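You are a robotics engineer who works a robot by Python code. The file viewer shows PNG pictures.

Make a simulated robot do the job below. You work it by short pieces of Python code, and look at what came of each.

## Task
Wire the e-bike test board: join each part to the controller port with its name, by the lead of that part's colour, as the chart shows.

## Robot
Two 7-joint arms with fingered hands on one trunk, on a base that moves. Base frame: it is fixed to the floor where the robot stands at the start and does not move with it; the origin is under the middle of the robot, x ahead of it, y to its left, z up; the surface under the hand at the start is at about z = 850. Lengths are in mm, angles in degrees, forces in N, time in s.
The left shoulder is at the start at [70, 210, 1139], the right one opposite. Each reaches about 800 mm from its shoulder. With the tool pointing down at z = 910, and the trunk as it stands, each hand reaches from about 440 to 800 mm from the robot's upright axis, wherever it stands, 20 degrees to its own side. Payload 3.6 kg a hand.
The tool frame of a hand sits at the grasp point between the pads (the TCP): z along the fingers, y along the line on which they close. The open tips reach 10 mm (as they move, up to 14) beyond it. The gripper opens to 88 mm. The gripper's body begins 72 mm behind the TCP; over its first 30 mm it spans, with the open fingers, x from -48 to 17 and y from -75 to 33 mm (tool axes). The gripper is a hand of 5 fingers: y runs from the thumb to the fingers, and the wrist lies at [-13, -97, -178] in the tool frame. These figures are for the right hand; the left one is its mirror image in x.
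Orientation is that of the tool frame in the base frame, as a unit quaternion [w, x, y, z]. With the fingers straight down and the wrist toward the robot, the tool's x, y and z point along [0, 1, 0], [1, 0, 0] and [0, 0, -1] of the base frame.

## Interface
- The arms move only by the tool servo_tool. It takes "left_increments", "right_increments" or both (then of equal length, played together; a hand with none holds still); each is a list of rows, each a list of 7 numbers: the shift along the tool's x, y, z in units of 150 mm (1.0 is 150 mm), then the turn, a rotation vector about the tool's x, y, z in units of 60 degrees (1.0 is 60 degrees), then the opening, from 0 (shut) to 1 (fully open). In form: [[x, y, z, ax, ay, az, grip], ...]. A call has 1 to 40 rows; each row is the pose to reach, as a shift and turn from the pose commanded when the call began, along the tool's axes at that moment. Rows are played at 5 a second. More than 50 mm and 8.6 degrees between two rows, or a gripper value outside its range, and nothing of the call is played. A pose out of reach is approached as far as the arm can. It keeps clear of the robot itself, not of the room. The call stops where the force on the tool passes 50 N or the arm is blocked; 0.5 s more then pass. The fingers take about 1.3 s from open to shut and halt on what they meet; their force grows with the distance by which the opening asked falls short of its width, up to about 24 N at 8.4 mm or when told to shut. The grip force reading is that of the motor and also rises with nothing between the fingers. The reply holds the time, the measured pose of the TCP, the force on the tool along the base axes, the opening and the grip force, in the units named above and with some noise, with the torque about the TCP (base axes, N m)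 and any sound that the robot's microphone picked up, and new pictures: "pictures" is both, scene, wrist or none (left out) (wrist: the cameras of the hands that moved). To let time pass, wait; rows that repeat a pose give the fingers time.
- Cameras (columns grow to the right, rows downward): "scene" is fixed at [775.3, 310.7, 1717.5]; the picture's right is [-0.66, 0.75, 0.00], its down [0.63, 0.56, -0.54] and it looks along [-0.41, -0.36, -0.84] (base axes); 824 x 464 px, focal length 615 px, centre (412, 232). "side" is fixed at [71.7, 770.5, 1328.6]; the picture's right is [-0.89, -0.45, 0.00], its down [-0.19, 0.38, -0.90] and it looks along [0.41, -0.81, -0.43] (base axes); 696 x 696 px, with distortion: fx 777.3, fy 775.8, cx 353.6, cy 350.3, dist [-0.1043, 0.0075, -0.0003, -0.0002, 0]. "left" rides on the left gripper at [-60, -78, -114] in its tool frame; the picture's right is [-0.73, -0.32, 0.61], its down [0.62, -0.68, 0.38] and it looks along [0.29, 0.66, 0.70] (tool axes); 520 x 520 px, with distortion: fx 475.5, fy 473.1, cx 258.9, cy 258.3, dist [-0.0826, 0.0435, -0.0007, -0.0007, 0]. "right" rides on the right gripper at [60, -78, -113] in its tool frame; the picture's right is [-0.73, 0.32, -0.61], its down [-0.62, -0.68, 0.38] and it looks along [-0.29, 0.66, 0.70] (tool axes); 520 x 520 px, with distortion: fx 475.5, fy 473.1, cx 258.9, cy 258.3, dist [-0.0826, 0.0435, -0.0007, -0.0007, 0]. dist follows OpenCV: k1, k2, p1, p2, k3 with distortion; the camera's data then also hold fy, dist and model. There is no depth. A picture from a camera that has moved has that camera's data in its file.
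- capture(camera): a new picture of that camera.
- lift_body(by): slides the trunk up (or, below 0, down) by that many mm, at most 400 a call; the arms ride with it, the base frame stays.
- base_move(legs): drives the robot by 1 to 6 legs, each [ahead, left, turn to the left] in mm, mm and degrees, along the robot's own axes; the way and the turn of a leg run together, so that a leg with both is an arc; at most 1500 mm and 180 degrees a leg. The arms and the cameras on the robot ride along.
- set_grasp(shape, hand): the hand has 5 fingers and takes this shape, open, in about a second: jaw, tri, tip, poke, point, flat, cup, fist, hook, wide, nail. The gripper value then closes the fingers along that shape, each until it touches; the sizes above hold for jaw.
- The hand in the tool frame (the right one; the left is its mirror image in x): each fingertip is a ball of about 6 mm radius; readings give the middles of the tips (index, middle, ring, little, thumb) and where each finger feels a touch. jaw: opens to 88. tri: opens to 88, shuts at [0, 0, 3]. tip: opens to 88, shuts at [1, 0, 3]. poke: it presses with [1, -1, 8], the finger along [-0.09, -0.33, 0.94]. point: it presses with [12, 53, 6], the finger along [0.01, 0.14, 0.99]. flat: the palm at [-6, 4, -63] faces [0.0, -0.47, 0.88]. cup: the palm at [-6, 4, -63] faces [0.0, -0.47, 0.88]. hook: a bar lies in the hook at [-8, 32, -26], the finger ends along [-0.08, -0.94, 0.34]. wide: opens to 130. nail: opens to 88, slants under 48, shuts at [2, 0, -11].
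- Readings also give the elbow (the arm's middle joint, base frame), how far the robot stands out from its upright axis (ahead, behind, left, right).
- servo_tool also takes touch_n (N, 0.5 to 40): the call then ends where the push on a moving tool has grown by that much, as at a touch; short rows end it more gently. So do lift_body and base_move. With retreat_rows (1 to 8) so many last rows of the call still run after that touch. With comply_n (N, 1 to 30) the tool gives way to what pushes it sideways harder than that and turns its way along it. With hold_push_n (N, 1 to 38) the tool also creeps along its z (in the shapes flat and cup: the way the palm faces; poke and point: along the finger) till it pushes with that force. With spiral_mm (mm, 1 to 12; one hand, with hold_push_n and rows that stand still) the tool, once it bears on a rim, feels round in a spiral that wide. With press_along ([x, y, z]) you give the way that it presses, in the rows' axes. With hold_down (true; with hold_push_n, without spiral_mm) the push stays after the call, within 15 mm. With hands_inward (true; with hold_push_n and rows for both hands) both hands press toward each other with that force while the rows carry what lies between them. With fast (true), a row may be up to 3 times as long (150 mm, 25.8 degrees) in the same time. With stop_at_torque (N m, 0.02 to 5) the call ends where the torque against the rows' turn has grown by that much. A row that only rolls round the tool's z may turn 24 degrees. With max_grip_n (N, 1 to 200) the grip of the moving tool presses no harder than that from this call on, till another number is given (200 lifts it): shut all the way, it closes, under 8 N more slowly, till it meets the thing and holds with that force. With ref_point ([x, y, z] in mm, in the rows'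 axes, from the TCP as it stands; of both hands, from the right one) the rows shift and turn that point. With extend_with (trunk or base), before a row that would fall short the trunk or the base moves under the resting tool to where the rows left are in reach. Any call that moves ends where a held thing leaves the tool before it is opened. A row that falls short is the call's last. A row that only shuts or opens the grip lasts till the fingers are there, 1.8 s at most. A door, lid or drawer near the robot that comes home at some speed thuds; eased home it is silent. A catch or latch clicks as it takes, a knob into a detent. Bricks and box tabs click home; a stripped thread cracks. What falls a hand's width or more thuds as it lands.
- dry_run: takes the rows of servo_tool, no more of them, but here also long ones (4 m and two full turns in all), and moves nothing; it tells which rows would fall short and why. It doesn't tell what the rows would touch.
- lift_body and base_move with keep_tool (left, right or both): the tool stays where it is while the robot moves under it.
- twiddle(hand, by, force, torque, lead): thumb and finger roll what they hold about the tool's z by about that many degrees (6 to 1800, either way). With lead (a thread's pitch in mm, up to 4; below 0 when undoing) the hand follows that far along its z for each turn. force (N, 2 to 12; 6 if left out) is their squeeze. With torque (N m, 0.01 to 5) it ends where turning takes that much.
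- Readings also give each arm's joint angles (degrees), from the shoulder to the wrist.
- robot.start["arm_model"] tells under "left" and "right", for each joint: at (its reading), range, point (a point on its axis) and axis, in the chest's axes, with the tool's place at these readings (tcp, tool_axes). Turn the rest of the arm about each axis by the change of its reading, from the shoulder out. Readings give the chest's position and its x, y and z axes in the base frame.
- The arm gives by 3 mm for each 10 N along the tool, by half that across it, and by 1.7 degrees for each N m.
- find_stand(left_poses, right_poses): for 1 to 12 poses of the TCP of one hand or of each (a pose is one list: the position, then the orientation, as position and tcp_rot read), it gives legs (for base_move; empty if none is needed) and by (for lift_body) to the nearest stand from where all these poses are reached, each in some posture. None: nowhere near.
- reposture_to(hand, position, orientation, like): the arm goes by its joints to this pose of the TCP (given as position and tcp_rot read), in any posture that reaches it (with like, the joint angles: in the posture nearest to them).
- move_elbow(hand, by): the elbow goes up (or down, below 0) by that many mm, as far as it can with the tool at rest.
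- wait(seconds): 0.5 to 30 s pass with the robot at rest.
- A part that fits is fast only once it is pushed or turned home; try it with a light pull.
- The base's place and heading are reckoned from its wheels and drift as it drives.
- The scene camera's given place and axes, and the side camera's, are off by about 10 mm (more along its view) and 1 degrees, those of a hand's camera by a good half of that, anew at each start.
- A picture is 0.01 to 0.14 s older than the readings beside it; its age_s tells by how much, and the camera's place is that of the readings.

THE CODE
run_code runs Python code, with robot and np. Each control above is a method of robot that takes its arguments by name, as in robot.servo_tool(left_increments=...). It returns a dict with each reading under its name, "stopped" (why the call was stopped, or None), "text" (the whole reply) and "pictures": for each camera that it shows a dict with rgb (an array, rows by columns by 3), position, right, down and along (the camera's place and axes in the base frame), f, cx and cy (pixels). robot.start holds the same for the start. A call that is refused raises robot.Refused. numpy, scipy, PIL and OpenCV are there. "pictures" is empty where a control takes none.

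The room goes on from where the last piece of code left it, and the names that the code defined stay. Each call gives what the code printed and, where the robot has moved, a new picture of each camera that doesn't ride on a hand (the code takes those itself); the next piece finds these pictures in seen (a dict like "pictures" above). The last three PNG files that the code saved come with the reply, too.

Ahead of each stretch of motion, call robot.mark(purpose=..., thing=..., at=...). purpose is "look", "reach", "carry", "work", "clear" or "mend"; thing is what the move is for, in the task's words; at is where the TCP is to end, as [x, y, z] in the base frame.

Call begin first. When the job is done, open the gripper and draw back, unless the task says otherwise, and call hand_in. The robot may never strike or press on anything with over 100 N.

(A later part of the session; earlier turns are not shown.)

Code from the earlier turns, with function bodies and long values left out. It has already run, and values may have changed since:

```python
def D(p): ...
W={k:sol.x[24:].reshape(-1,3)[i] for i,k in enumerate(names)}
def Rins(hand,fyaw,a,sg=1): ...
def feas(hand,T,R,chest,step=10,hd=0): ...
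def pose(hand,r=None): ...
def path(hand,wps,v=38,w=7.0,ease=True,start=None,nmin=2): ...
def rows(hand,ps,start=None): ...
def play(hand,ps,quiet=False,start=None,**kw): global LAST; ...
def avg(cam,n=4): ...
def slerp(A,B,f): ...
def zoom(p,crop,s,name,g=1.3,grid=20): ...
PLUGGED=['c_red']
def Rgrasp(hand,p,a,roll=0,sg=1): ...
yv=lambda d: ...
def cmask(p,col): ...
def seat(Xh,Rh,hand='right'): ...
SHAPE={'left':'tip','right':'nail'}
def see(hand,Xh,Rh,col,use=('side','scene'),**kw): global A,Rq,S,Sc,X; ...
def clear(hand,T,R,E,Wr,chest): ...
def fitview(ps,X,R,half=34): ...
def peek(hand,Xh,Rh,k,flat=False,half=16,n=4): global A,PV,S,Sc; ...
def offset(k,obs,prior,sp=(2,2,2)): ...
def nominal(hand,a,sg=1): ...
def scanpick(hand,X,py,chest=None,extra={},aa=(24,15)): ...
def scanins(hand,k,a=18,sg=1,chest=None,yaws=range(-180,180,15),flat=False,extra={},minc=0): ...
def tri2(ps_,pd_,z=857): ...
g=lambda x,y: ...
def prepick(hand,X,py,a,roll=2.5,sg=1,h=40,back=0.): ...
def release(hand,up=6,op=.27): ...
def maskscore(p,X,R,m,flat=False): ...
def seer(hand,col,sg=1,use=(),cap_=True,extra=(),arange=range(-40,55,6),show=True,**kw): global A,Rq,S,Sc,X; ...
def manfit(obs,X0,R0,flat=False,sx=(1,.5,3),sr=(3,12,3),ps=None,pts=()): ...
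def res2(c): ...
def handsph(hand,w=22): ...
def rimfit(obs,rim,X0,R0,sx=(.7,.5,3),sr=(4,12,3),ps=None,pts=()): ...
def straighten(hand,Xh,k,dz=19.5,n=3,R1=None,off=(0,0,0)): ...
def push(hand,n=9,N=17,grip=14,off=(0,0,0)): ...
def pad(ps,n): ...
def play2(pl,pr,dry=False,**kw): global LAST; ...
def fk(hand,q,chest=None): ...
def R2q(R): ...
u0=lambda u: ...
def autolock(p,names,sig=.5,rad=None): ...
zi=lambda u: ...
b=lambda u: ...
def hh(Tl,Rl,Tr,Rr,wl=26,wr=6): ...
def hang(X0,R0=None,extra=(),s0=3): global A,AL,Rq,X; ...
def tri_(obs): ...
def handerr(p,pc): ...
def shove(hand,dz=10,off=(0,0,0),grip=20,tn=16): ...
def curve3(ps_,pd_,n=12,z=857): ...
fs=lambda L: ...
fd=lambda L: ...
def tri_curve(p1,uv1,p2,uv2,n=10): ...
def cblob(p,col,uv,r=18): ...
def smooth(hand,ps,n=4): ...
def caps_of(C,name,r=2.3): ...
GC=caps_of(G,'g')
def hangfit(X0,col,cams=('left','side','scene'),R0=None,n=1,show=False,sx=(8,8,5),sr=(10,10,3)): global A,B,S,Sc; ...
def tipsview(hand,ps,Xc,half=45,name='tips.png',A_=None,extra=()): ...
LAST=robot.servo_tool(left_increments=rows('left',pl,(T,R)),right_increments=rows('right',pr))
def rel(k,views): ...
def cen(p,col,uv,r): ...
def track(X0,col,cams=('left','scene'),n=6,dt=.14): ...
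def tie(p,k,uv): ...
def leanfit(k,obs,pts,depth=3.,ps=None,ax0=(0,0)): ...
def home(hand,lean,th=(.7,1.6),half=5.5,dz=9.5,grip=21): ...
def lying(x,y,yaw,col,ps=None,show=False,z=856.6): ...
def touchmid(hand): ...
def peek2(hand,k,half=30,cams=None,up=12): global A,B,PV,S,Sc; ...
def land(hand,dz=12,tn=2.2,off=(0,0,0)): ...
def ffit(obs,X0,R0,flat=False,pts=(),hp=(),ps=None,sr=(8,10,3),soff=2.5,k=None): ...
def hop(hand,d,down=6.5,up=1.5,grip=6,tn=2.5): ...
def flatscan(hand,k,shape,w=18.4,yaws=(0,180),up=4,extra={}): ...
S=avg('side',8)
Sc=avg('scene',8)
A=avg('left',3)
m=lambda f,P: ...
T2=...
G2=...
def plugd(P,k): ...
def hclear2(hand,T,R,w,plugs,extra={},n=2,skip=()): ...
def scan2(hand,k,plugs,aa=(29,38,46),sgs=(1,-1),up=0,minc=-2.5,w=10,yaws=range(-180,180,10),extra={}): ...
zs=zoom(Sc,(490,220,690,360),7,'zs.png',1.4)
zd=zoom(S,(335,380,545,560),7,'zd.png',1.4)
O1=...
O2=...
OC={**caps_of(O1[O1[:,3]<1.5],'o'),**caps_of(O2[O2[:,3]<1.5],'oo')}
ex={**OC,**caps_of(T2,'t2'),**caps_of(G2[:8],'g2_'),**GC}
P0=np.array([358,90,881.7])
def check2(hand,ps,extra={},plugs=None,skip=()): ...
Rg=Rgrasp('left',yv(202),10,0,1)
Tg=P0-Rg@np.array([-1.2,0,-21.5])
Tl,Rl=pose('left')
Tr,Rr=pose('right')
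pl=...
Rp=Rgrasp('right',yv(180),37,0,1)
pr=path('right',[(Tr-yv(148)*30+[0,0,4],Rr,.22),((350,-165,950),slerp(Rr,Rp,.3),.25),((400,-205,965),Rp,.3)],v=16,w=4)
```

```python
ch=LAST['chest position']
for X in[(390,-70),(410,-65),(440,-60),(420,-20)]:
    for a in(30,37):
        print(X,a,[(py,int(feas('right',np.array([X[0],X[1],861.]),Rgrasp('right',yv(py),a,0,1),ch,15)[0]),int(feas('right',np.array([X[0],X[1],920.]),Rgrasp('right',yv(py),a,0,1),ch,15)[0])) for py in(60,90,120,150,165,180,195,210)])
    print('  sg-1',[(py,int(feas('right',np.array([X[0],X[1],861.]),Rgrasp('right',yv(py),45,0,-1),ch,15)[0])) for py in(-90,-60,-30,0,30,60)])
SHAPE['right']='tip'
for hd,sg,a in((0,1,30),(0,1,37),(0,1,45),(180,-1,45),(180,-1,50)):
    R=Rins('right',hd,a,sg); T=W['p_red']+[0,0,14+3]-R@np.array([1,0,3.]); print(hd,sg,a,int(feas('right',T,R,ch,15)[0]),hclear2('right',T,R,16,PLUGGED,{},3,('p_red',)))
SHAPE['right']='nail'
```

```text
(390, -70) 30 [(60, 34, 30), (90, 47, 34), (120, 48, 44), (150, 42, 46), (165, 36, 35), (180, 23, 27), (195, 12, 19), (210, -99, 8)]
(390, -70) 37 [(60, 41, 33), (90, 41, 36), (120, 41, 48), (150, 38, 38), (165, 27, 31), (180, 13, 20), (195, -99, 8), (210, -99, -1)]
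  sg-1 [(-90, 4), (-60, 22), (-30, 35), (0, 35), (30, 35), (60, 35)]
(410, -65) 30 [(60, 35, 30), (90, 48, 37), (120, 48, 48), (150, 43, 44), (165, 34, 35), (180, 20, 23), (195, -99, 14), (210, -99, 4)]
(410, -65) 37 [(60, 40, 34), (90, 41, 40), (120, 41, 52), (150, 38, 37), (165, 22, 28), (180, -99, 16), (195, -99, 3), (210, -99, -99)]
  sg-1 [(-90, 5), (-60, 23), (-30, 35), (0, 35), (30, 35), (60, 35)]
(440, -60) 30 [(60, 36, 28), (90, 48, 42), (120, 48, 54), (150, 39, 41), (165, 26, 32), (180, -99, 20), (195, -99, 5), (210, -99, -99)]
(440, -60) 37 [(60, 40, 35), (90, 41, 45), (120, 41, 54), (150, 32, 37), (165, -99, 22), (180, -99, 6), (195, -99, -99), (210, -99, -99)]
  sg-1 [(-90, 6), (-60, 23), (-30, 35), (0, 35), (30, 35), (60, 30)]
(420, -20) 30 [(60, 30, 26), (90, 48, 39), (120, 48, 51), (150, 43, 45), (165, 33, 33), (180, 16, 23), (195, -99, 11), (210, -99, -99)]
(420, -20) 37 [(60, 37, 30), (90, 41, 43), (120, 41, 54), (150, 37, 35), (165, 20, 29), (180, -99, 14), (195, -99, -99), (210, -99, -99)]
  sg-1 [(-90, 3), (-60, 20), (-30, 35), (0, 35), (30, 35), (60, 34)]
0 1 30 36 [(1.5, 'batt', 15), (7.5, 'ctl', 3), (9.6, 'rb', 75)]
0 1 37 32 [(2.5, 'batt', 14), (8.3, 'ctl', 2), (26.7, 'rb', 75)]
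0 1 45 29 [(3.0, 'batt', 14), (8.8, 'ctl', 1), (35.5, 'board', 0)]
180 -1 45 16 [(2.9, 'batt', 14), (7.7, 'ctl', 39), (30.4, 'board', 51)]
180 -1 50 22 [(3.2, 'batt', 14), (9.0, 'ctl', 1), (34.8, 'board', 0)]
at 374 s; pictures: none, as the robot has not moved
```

```python
Rp=Rgrasp('right',yv(155),37,0,1)
pr=path('right',[(Tr-yv(148)*30+[0,0,4],Rr,.22),((345,-170,950),slerp(Rr,Rp,.3),.25),((360,-240,985),Rp,.3)],v=16,w=4)
check2('right',pr)
robot.mark(purpose='reach',thing='red lead (cord), while the right hand clears the teal plug',at=[float(x) for x in Tg])
play2(pl,pr)
A=avg('left',3); S=avg('side',4)
tipsview('left',[A,S],P0,half=55,A_=A,extra=[P0])
```

```text
right 13 margin [44, 43, 41, 39, 38, 36, 34, 32, 30, 27, 25, 25, 25]
  clear [((4.0, 'ctl', 0), 0), ((7.0, 'ctl', 12), 1), ((14.3, 'ctl', 12), 2), ((26.4, 'ctl', 12), 3)]
t 378.8 left pos [356.8, 89.1, 898.4] F [1.1, -0.1, -0.6] M [-0.01, 0.03, 0.03] w 26.0 gf 0.1 q [18.8, 41.8, -57.9, 100.4, -114.7, 46.2, 151.4] chest 1386.6 stopped None
   > left joints allow a turn about the tool's z of: [290.0, -40.0]
   > right joints allow a turn about the tool's z of: [170.0, -30.0]
t 378.8 right pos [358.7, -241.5, 982.7] F [-0.4, -0.3, -0.4] M [0.02, 0.02, -0.01] w 26.2 gf 0.0 q [36.6, 61.6, -67.7, 87.1, 123.0, -64.0, -52.6] chest 1386.6 stopped None
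   > left joints allow a turn about the tool's z of: [290.0, -40.0]
   > right joints allow a turn about the tool's z of: [170.0, -30.0]
at 379 s; pictures: scene, side, tips.png
```

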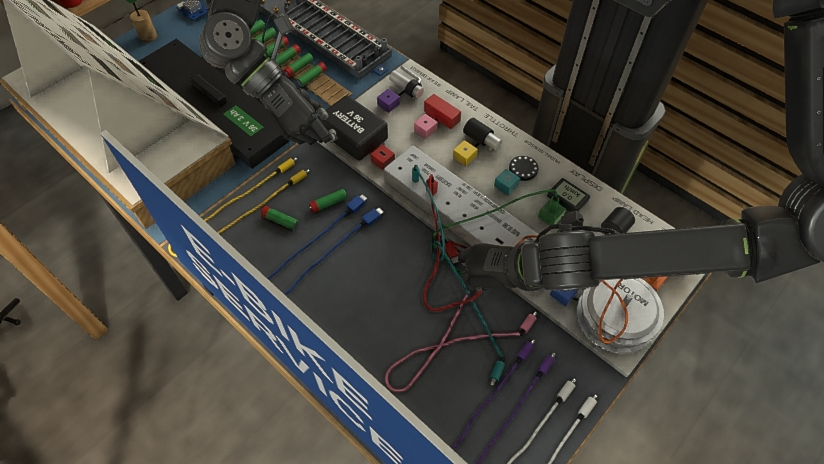

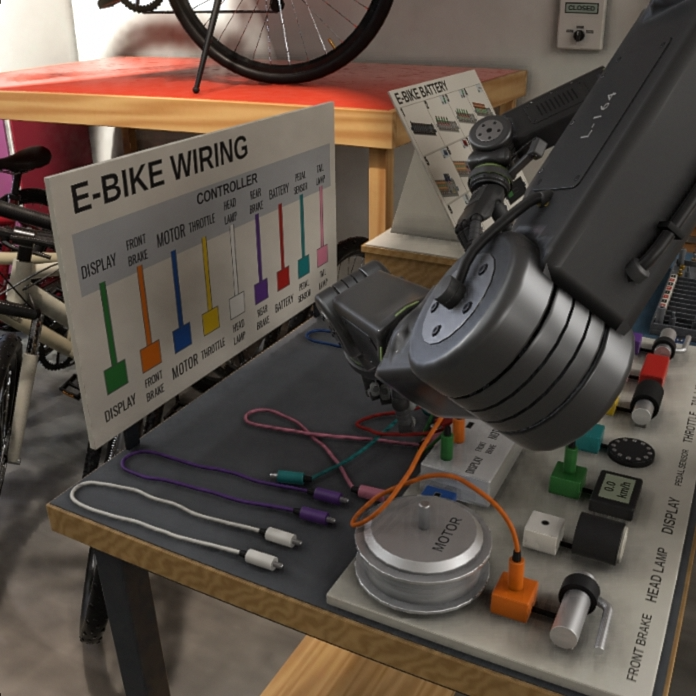

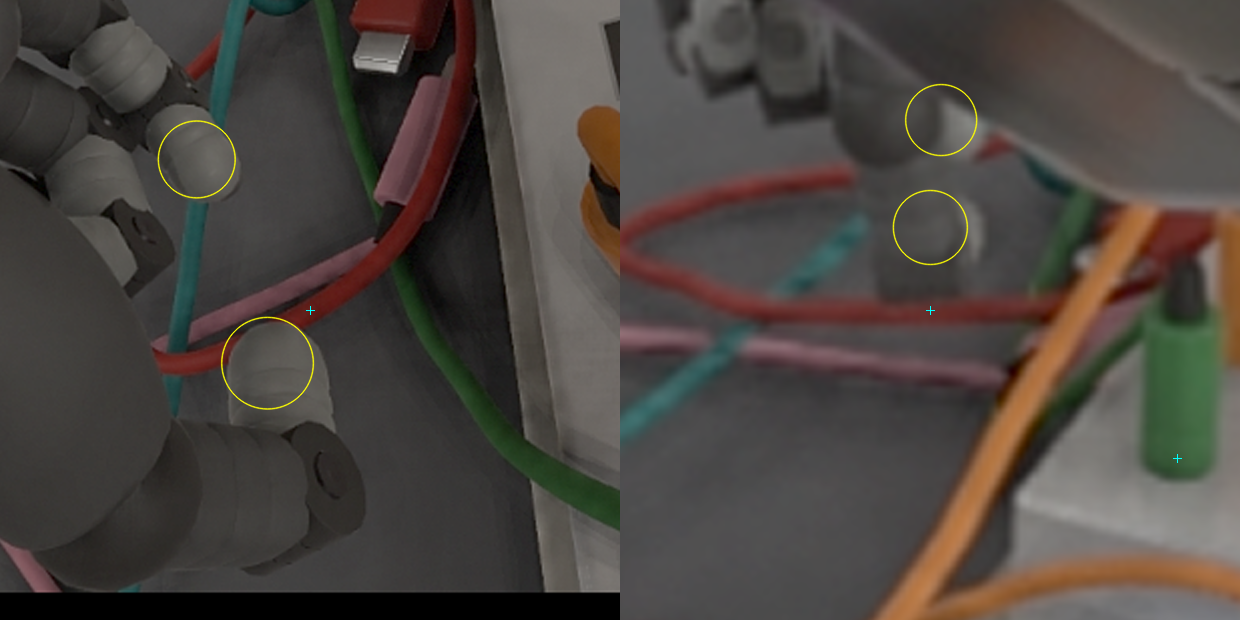

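```python
Tg2=Tg+[1.5,0,0]
ps=path('left',[(Tg2,Rg,.28)],v=14)+[(Tg2,Rg,0)]
play('left',ps,max_grip_n=12)
A=avg('left',3); S=avg('side',4)
tipsview('left',[A,S],P0,half=55,A_=A,extra=[P0])
```

```text
t 381.9 left pos [355.6, 90.9, 859.9] F [0.3, 0.3, 0.2] M [0.01, -0.03, -0.01] w 0.2 gf 0.1 q [17.5, 38.4, -58.6, 92.3, -112.9, 42.5, 145.2] chest 1386.6 stopped None
   > left joints allow a turn about the tool's z of: [290.0, -40.0]
at 382 s; pictures: scene, side, tips.png
```

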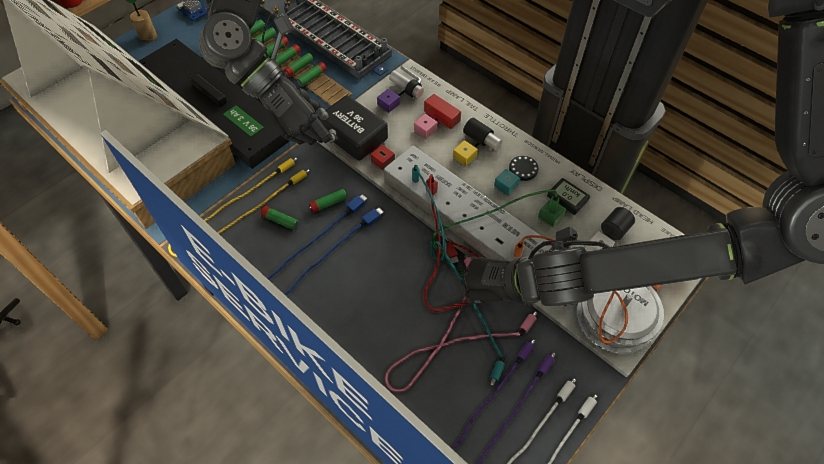

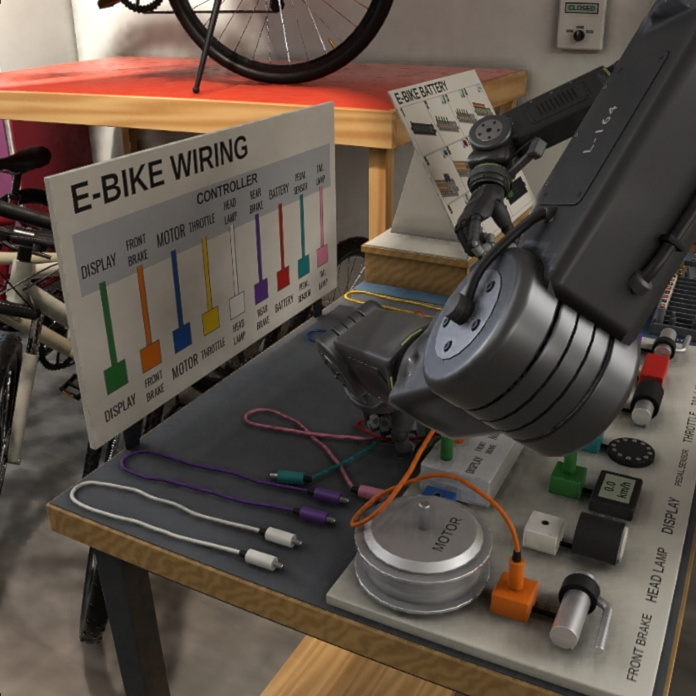

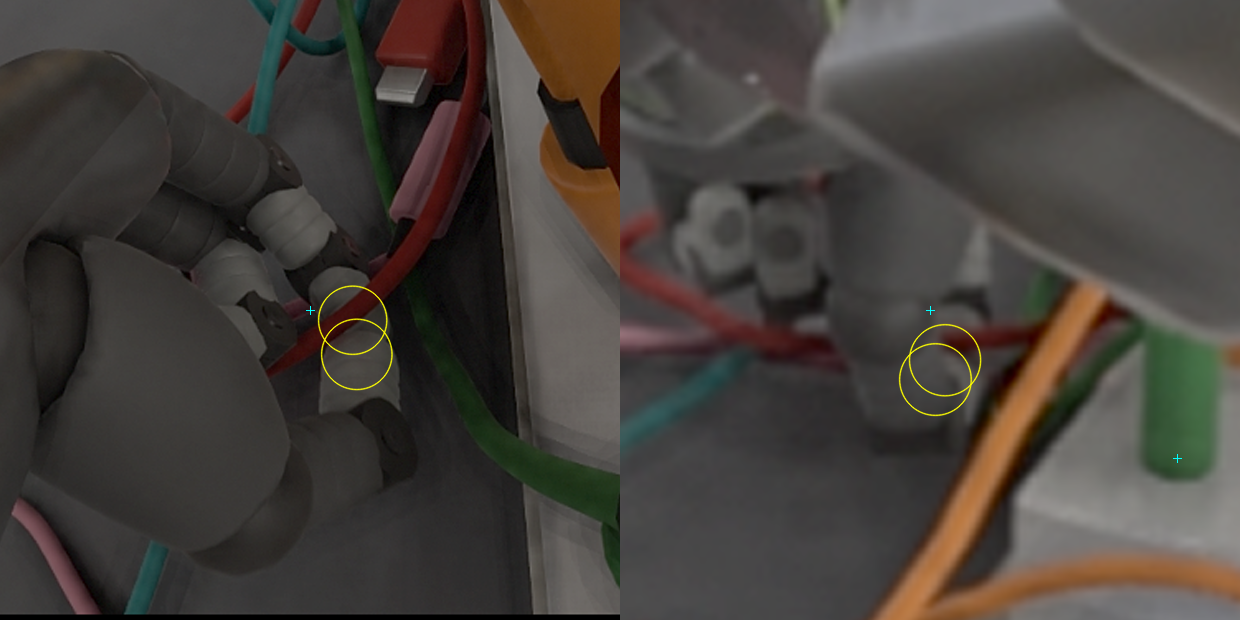

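```python
robot.mark(purpose='carry',thing='red lead (draw its free plug out of the tangle)',at=[385,65,1045])
R1_=Rgrasp('left',yv(190),5,0,1)
ps=path('left',[((368,92,920),Rg,0),((378,85,985),slerp(Rg,R1_,.6),0),((385,65,1045),R1_,0)],v=20)
check2('left',ps,ex)
play('left',ps,touch_n=3)
A=avg('left',3); S=avg('side',4); Sc=avg('scene',4)
zs=zoom(Sc,(380,140,580,340),5,'zs.png',1.5); zd=zoom(S,(280,240,540,500),4,'zd.png',1.5); za=zoom(A,(0,0,520,520),2,'za.png',1.6)
```

```text
left 11 margin [49, 46, 43, 40, 37, 35, 33, 31, 29, 28, 28]
  clear [((7.3, 't23', 27), 0), ((22.2, 't23', 3), 1), ((38.5, 't22', 3), 2), ((50.7, 'o0', 15), 3)]
t 390.4 left pos [385.7, 66.2, 1045.4] F [-0.5, -0.4, 0.3] M [0.01, 0.03, 0.0] w 0.2 gf 11.8 q [33.8, 42.6, -54.5, 116.3, -109.3, 66.0, 156.7] chest 1386.4 stopped None
   > left joints allow a turn about the tool's z of: [350.0, -20.0]
at 391 s; pictures: scene, side, zs.png, zd.png, za.png
```

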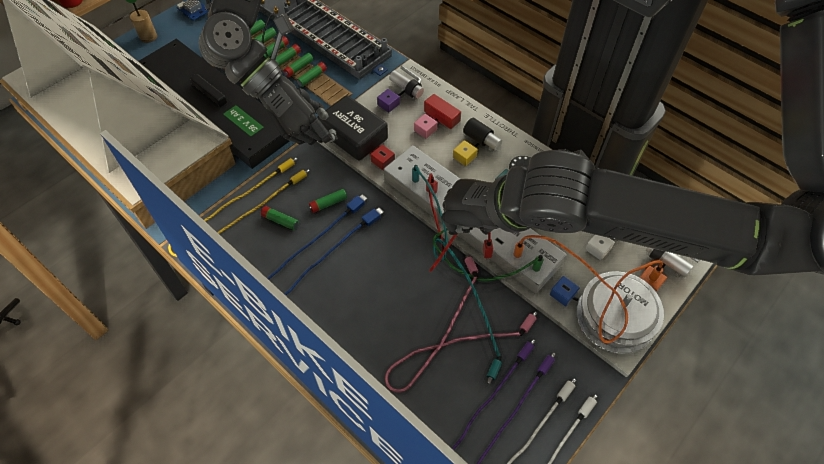

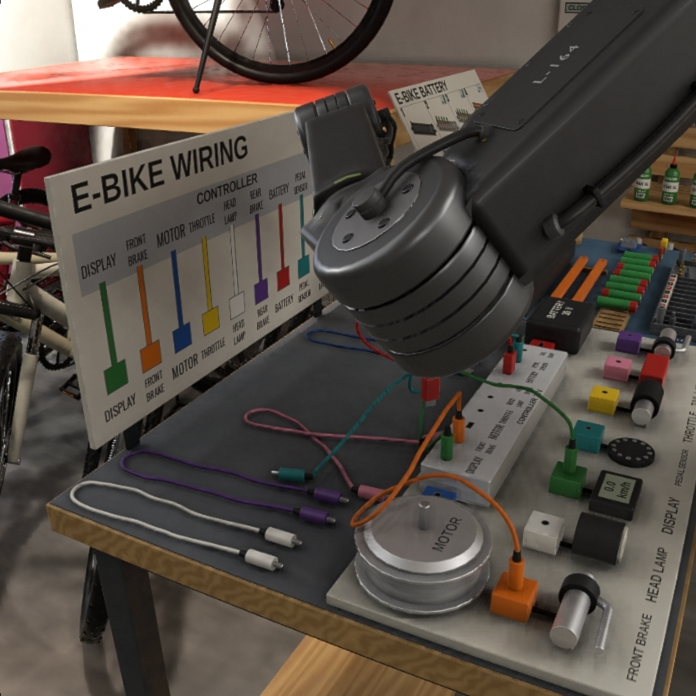

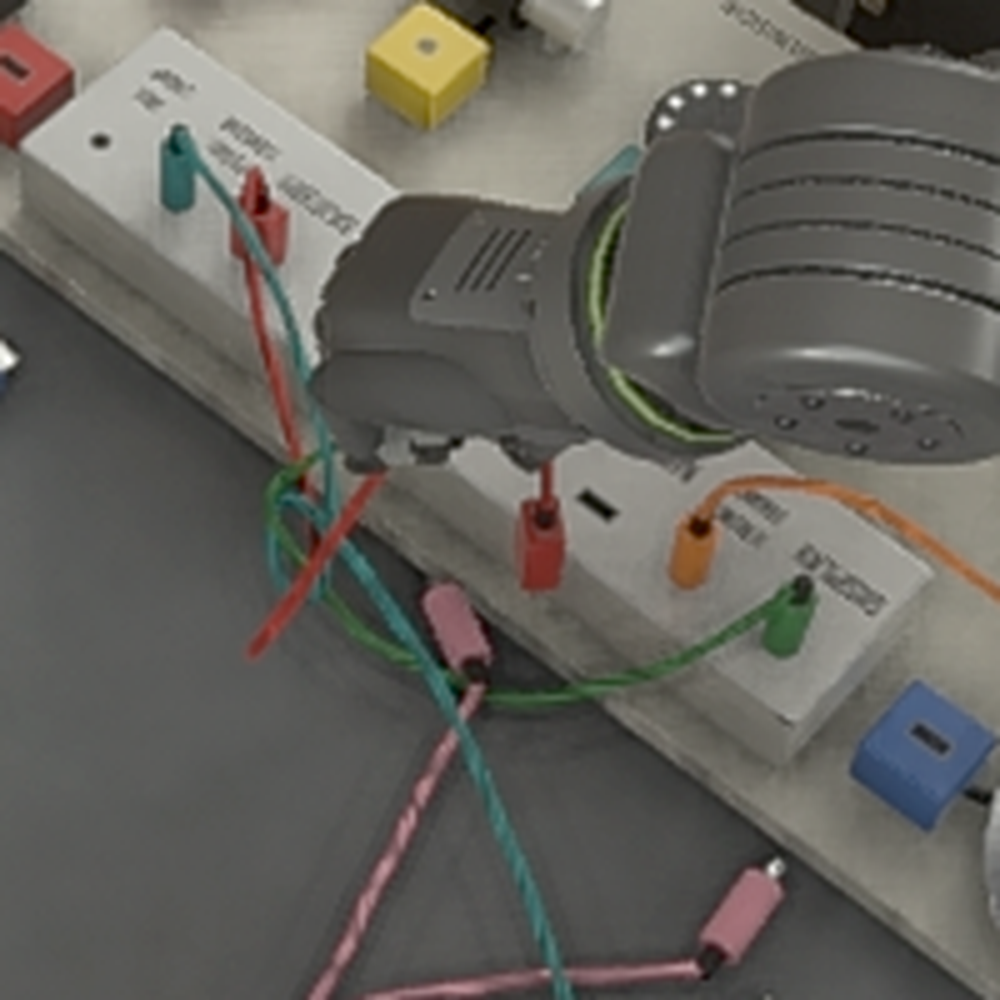

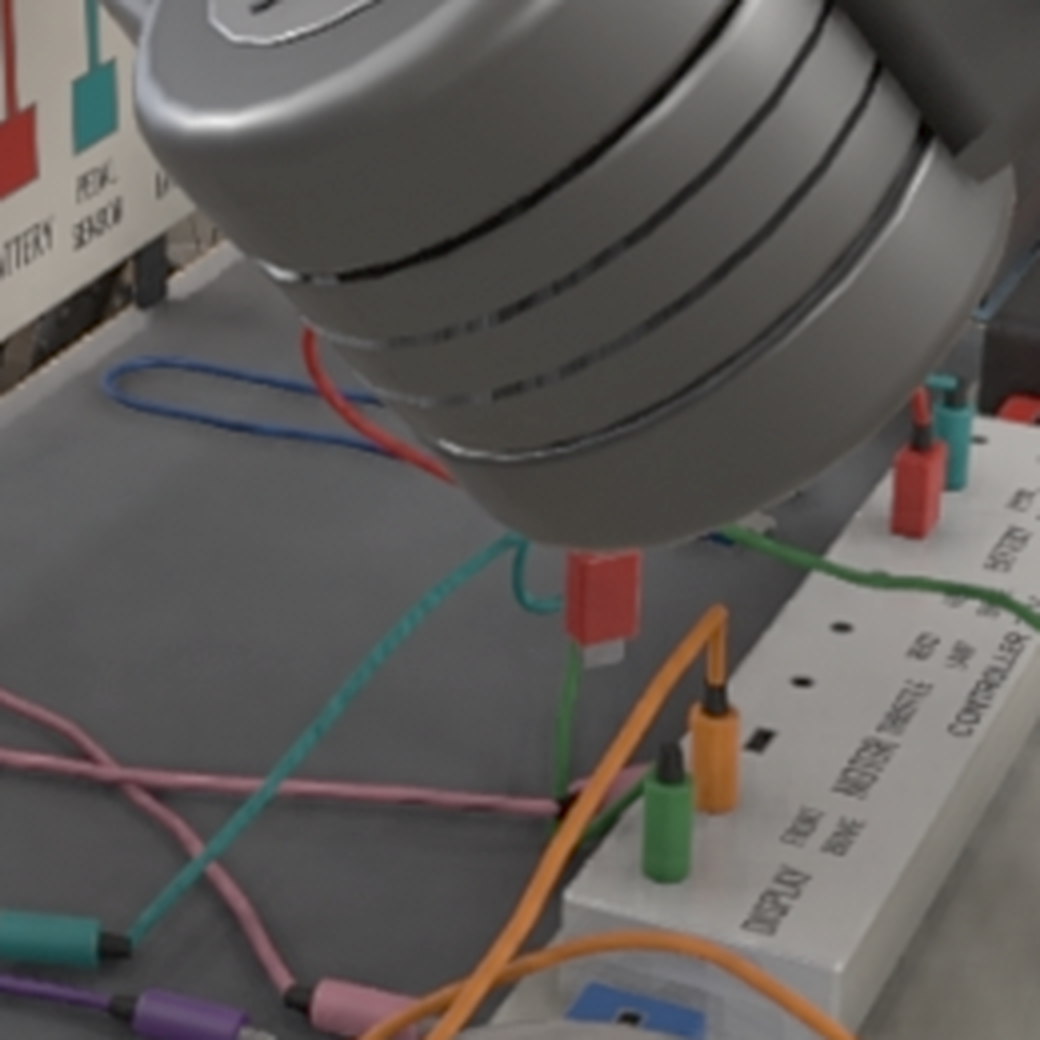

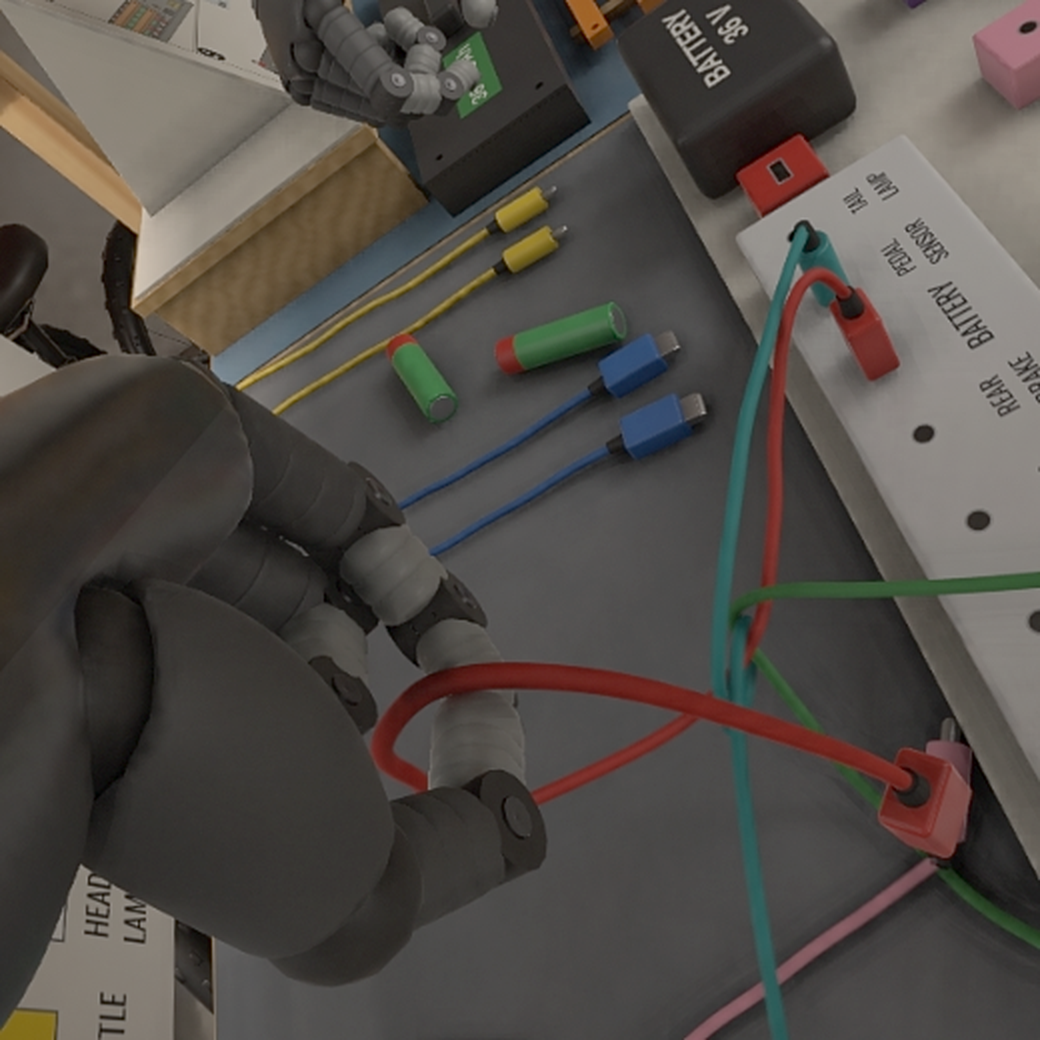

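```python
Xp=tri_([(Sc,zs(541,548)),(S,zd(603,595))]); print(Xp,pose('left')[0]); print(tri_([(A,za(925,803)),(S,zd(603,595))]))
print('bight',tri_([(Sc,zs(254,655)),(S,zd(308,335))]),'loop',tri_([(Sc,zs(310,505)),(A,za(738,680))]))
T2=tri_curve(Sc,m(zs,[(330,535),(380,600),(440,690),(490,790),(530,890),(565,995)]),S,m(zd,[(520,540),(450,585),(370,670),(280,780),(200,870),(140,935)]),8); print(T2)
```

```text
[339.7  72.4 934.8] [ 385.7   66.2 1045.4]
[340.6  71.3 934.4]
bight [444.5  48.3 981.4] loop [373.5  14.4 926.6]
[[379.6  23.6 924.   11.5]
 [381.6  43.5 925.5   0. ]
 [388.2  65.6 923.3   0.2]
 [393.6  85.6 915.4   0.1]
 [399.5 104.4 905.8   0.2]
 [406.  121.9 894.    0.1]
 [413.3 139.3 881.8   0.2]
 [421.1 156.2 869.6   0.1]]
at 391 s; pictures: none, as the robot has not moved
```

```python
RL=lambda p,a=5:Rgrasp('left',yv(p),a,0,1)
robot.mark(purpose='carry',thing='red lead (lay its free plug on the clear mat)',at=[510,-58,905])
ps=smooth('left',path('left',[((430,74,1062),RL(185),0),((476,50,1050),RL(172),0),((471,26,985),RL(165),0),((495,-25,942),RL(152),0),((510,-58,905),RL(145),0)],v=17,w=5),3)
check2('left',ps); print(robot.dry_run(left_increments=rows('left',ps))['text'].split('\n')[0], min(hh(p,R,*pose('right')) for p,R,g in ps))
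play('left',ps)
A=avg('left',3); S=avg('side',4); Sc=avg('scene',4)
zs=zoom(Sc,(320,160,520,360),5,'zs.png',1.5); za=zoom(A,(0,0,520,520),2,'za.png',1.6)
```

```text
left 21 margin [28, 30, 33, 34, 35, 36, 37, 35, 34, 33, 33, 31, 29, 26, 22, 20, -99, -99, -99, -99, -99]
  clear [((12.9, 'chart', 71), 20), ((13.7, 'chart', 71), 19), ((16.4, 'chart', 71), 18), ((21.6, 'chart', 71), 17)]
left hand would fall short: row 18, 19, 20, 21 (row 18: the arm is stretched; short by 15.0 mm and 2.0 degrees; the last pose is in reach with the trunk moved by -100.0 mm; with extend_with the robot looks for a place from which the rows are in reach) 168.9
t 395.5 left pos [500.9, -38.2, 929.7] F [0.6, 0.8, -0.7] M [0.0, 0.0, -0.01] w 0.2 gf 11.9 q [59.2, -11.1, -76.0, 13.0, -78.9, 76.1, 74.6] chest 1388.0 stopped None
   > left hand out of reach, approached as far as the arm can: row 18 (row 18: the arm is stretched; short by 15.0 mm and 2.0 degrees)
   > left joints allow a turn about the tool's z of: [0.0, 0.0]
at 396 s; pictures: scene, side, zs.png, za.png
```

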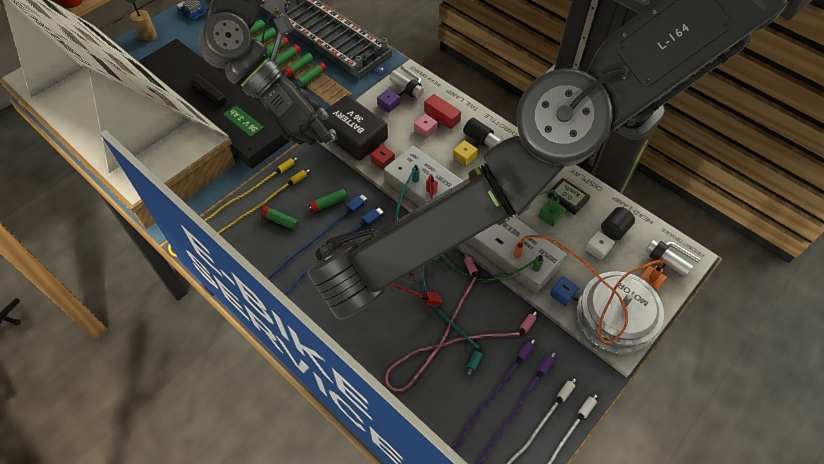

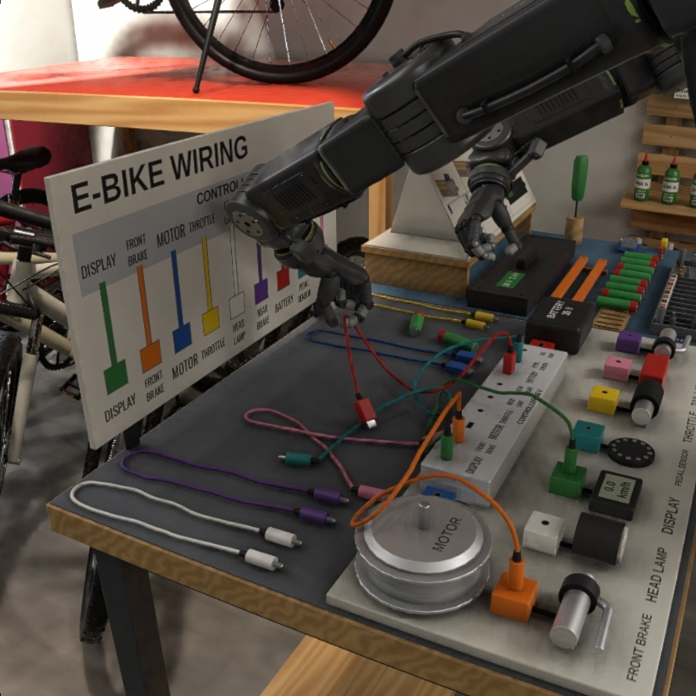

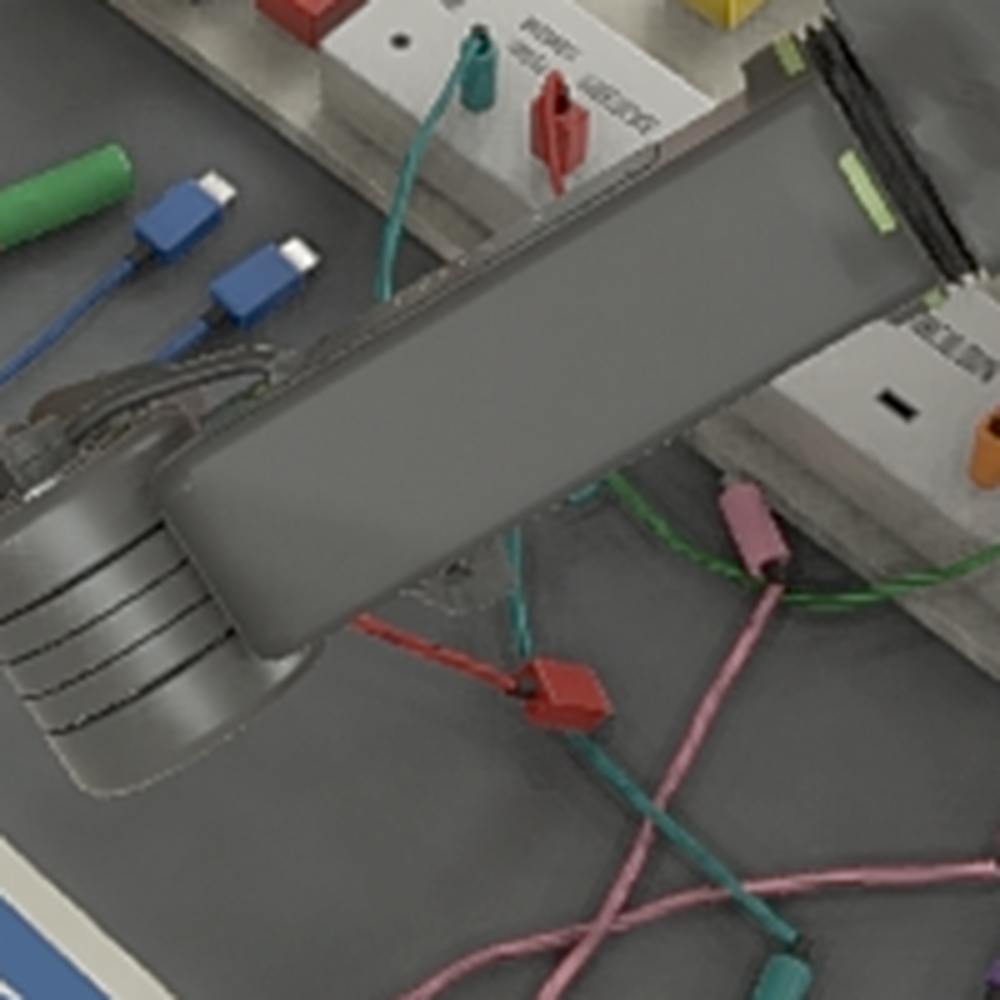

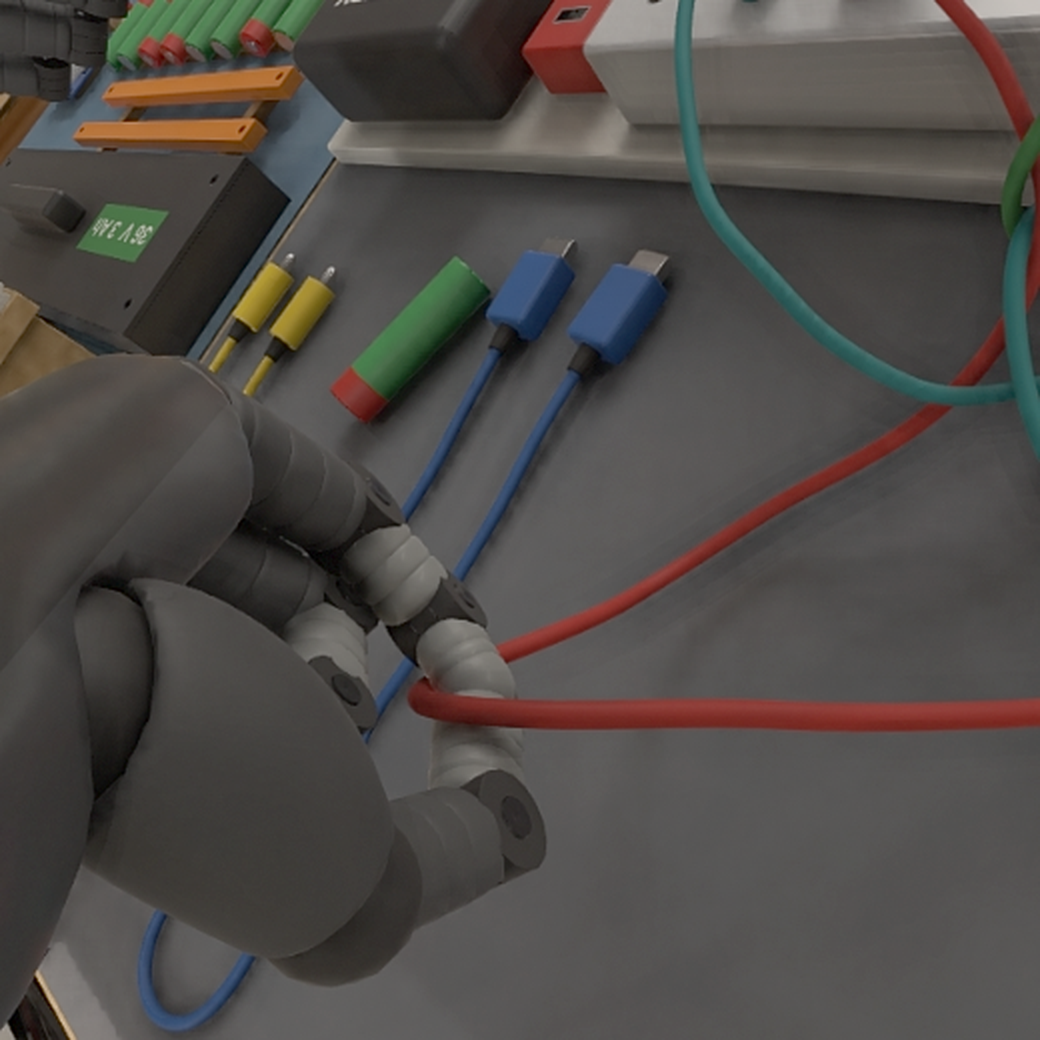

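```python
S=avg('side',6); B=avg('right',3); zd=zoom(S,(270,300,500,480),6,'zd.png',1.5); zb=zoom(B,(0,0,520,520),2,'zb.png',1.6)
ch=LAST['chest position']
for p in(160,175,190,205):
    print(p,[(X,int(feas('left',np.array(X,float),RL(p),ch,15)[0])) for X in[(490,-60,905),(480,-80,900),(460,-90,900),(500,-70,930),(520,-40,905)]])
```

```text
160 [((490, -60, 905), 15), ((480, -80, 900), 12), ((460, -90, 900), 18), ((500, -70, 930), 15), ((520, -40, 905), -99)]
175 [((490, -60, 905), 26), ((480, -80, 900), 24), ((460, -90, 900), 26), ((500, -70, 930), 26), ((520, -40, 905), 21)]
190 [((490, -60, 905), 32), ((480, -80, 900), 30), ((460, -90, 900), 31), ((500, -70, 930), 32), ((520, -40, 905), 30)]
205 [((490, -60, 905), 36), ((480, -80, 900), 33), ((460, -90, 900), 34), ((500, -70, 930), 35), ((520, -40, 905), 35)]
at 396 s; pictures: zd.png, zb.png
```

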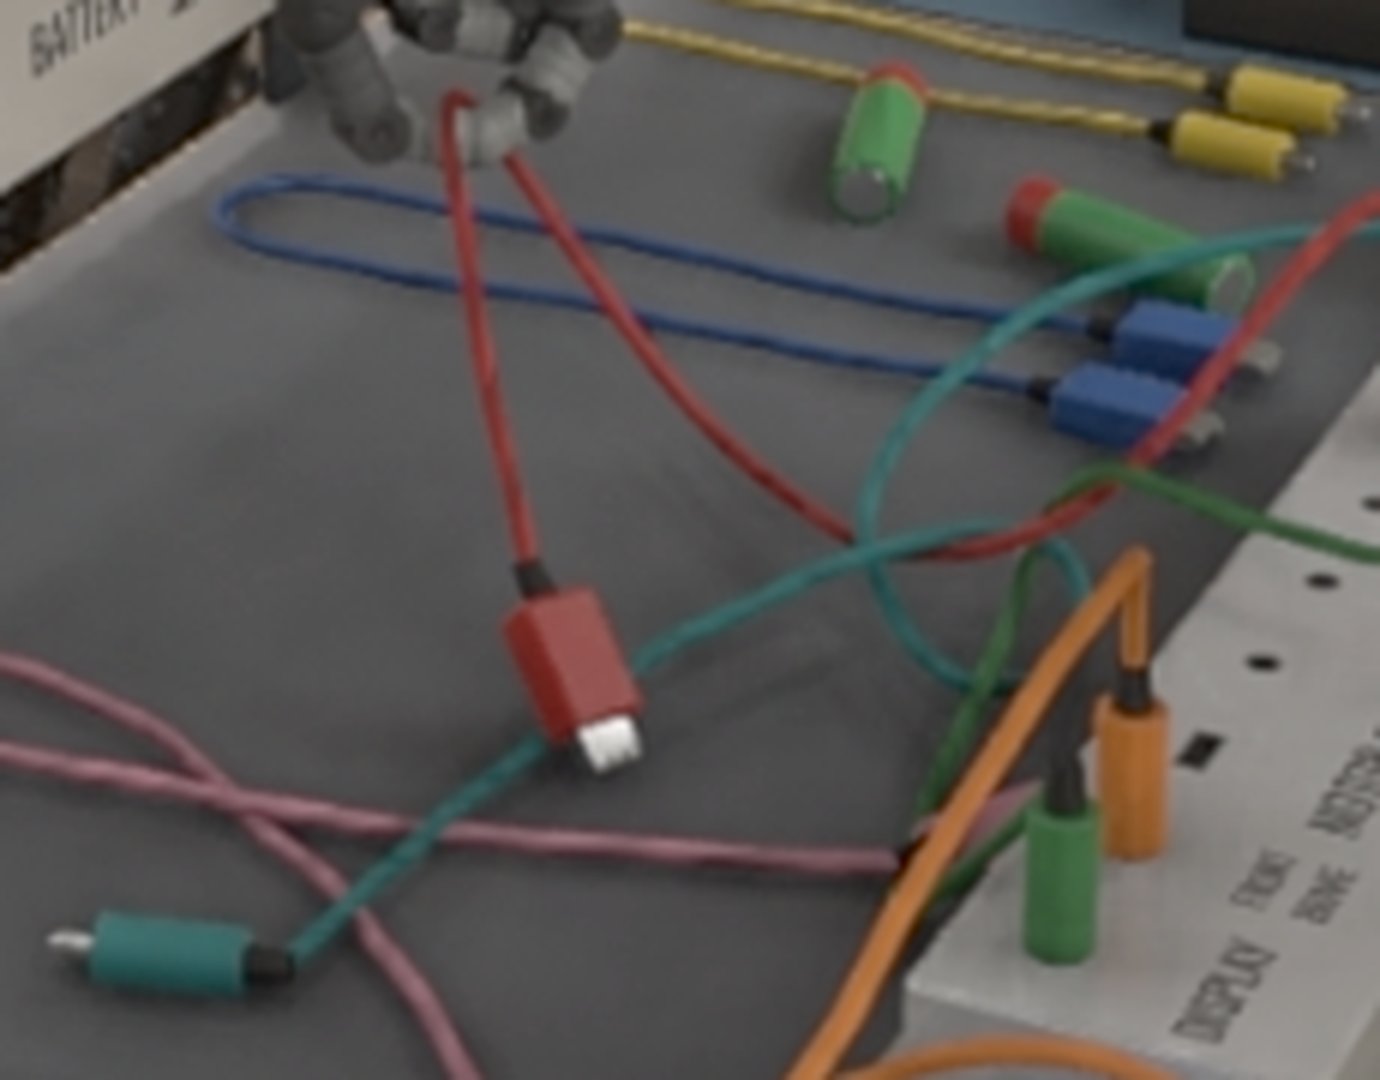

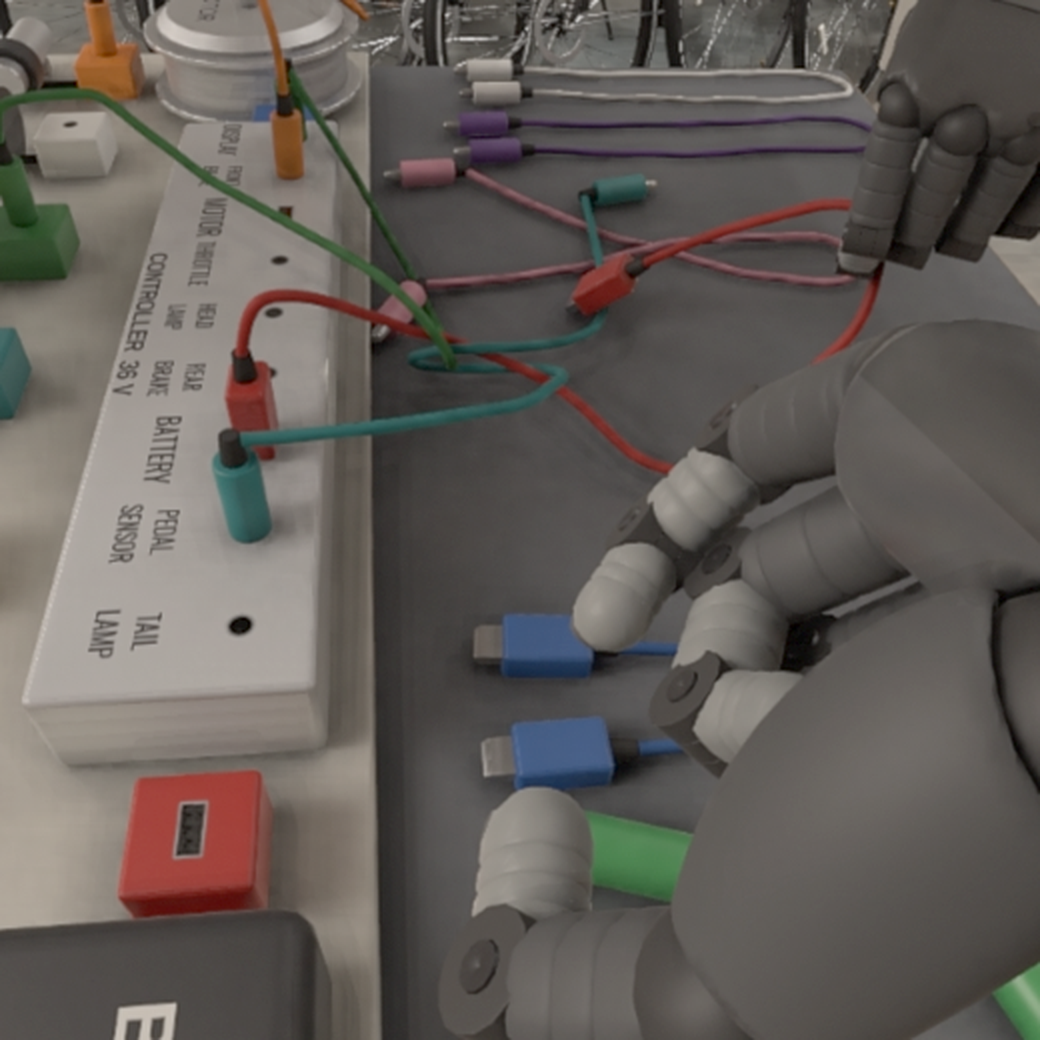

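```python
Xp=tri_([(B,zb(603,287)),(S,zd(572,665))]); print('plug',Xp,'blade',tri_([(B,zb(574,305)),(S,zd(612,760))]),'boot',tri_([(B,zb(642,263)),(S,zd(528,568))]))
T2=tri_curve(S,m(zd,[(1000,525),(900,545),(800,585),(650,660),(530,750),(440,825),(360,905),(298,960)]),B,m(zb,[(450,348),(520,346),(575,338),(602,322),(604,300),(598,255),(590,220),(584,197)]),10); print(T2)
Tl_=tri_curve(S,m(zd,[(1300,235),(1150,265),(1020,320),(920,410),(870,500),(875,580),(920,660),(1000,688)]),B,m(zb,[(245,438),(350,430),(450,415),(530,400),(565,378),(530,370),(470,368),(415,362)]),10); print(Tl_)
Rr_=tri_curve(S,m(zd,[(1330,240),(1230,360),(1130,470),(1050,525),(950,555),(850,538),(760,475),(680,390)]),B,m(zb,[(300,296),(370,313),(440,340),(520,368),(570,395),(620,445),(670,470)]),10); print(Rr_)
```

```text
plug [432.1  44.5 868.4] blade [420.4  51.5 853.6] boot [445.8  37.9 884.4]
[[366.8 -20.3 885.7   0.1]
 [384.3 -13.6 880.5   0.1]
 [399.1  -3.2 874.1   0. ]
 [412.7   8.5 867.    0.2]
 [424.6  23.5 861.7   0.2]
 [432.3  42.8 856.6   0. ]
 [436.   68.4 855.9   0. ]
 [438.4  94.1 855.3   0.1]
 [440.3 117.5 852.9   0. ]
 [441.  143.4 853.7   0. ]]
[[ 333.3 -105.4  923.6    0.2]
 [ 349.8  -97.8  919.2    0.1]
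 [ 365.6  -89.1  914.4    0.1]
 [ 376.2  -68.4  912.9    0.1]
 [ 389.7  -63.7  900.1    0.2]
 [ 397.   -46.9  891.5    0. ]
 [ 400.   -32.1  879.4    0. ]
 [ 391.9  -14.9  869.1    0.2]
 [ 376.6   -2.5  861.     0. ]
 [ 357.1    1.3  860.8    0. ]]
[[315.8 -67.6 941.6   0. ]
 [323.2 -54.3 929.5   0.1]
 [330.9 -41.3 917.5   0.2]
 [339.3 -29.9 905.1   0.1]
 [351.2 -21.8 892.9   0. ]
 [368.  -18.5 882.3   0.1]
 [389.5 -22.4 874.2   0. ]
 [420.3 -49.5 861.6   0.1]
 [441.4 -64.8 861.5   6.7]
 [448.8 -66.7 869.6  26.7]]
at 396 s; pictures: none, as the robot has not moved
```

```python
def ok(hand,ps,start=None):
    t=robot.dry_run(**{hand+'_increments':rows(hand,ps,start)})['text'].split('\n')[0]; print(t); return 'every row is in reach' in t
ps=path('left',[((497,-45,905),RL(172),0),((510,-80,885),RL(182),0),((525,-112,882),RL(185),0)],v=12,w=6)
check2('left',ps); print(min(hh(p,R,*pose('right')) for p,R,g in ps))
if ok('left',ps):
    robot.mark(purpose='carry',thing='red lead (lay its free plug on the clear mat)',at=[525,-112,882])
    play('left',ps)
    S=avg('side',6); B=avg('right',3); zd=zoom(S,(270,300,500,480),6,'zd.png',1.5); zb=zoom(B,(0,0,520,520),2,'zb.png',1.6)
```

```text
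left 12 margin [13, 19, 23, 25, 24, 22, 19, 14, -99, -99, -99, -99]
  clear [((32.3, 'chart', 71), 0), ((36.3, 'mat', 0), 11), ((36.6, 'mat', 0), 10), ((37.4, 'mat', 0), 9)]
144.0
left hand would fall short: row 9, 10, 11, 12 (row 9: the arm is stretched; short by 3.0 mm and 0.0 degrees; the last pose is in reach with the trunk moved by -150.0 mm; with extend_with the robot looks for a place from which the rows are in reach)
at 396 s; pictures: scene, side
```

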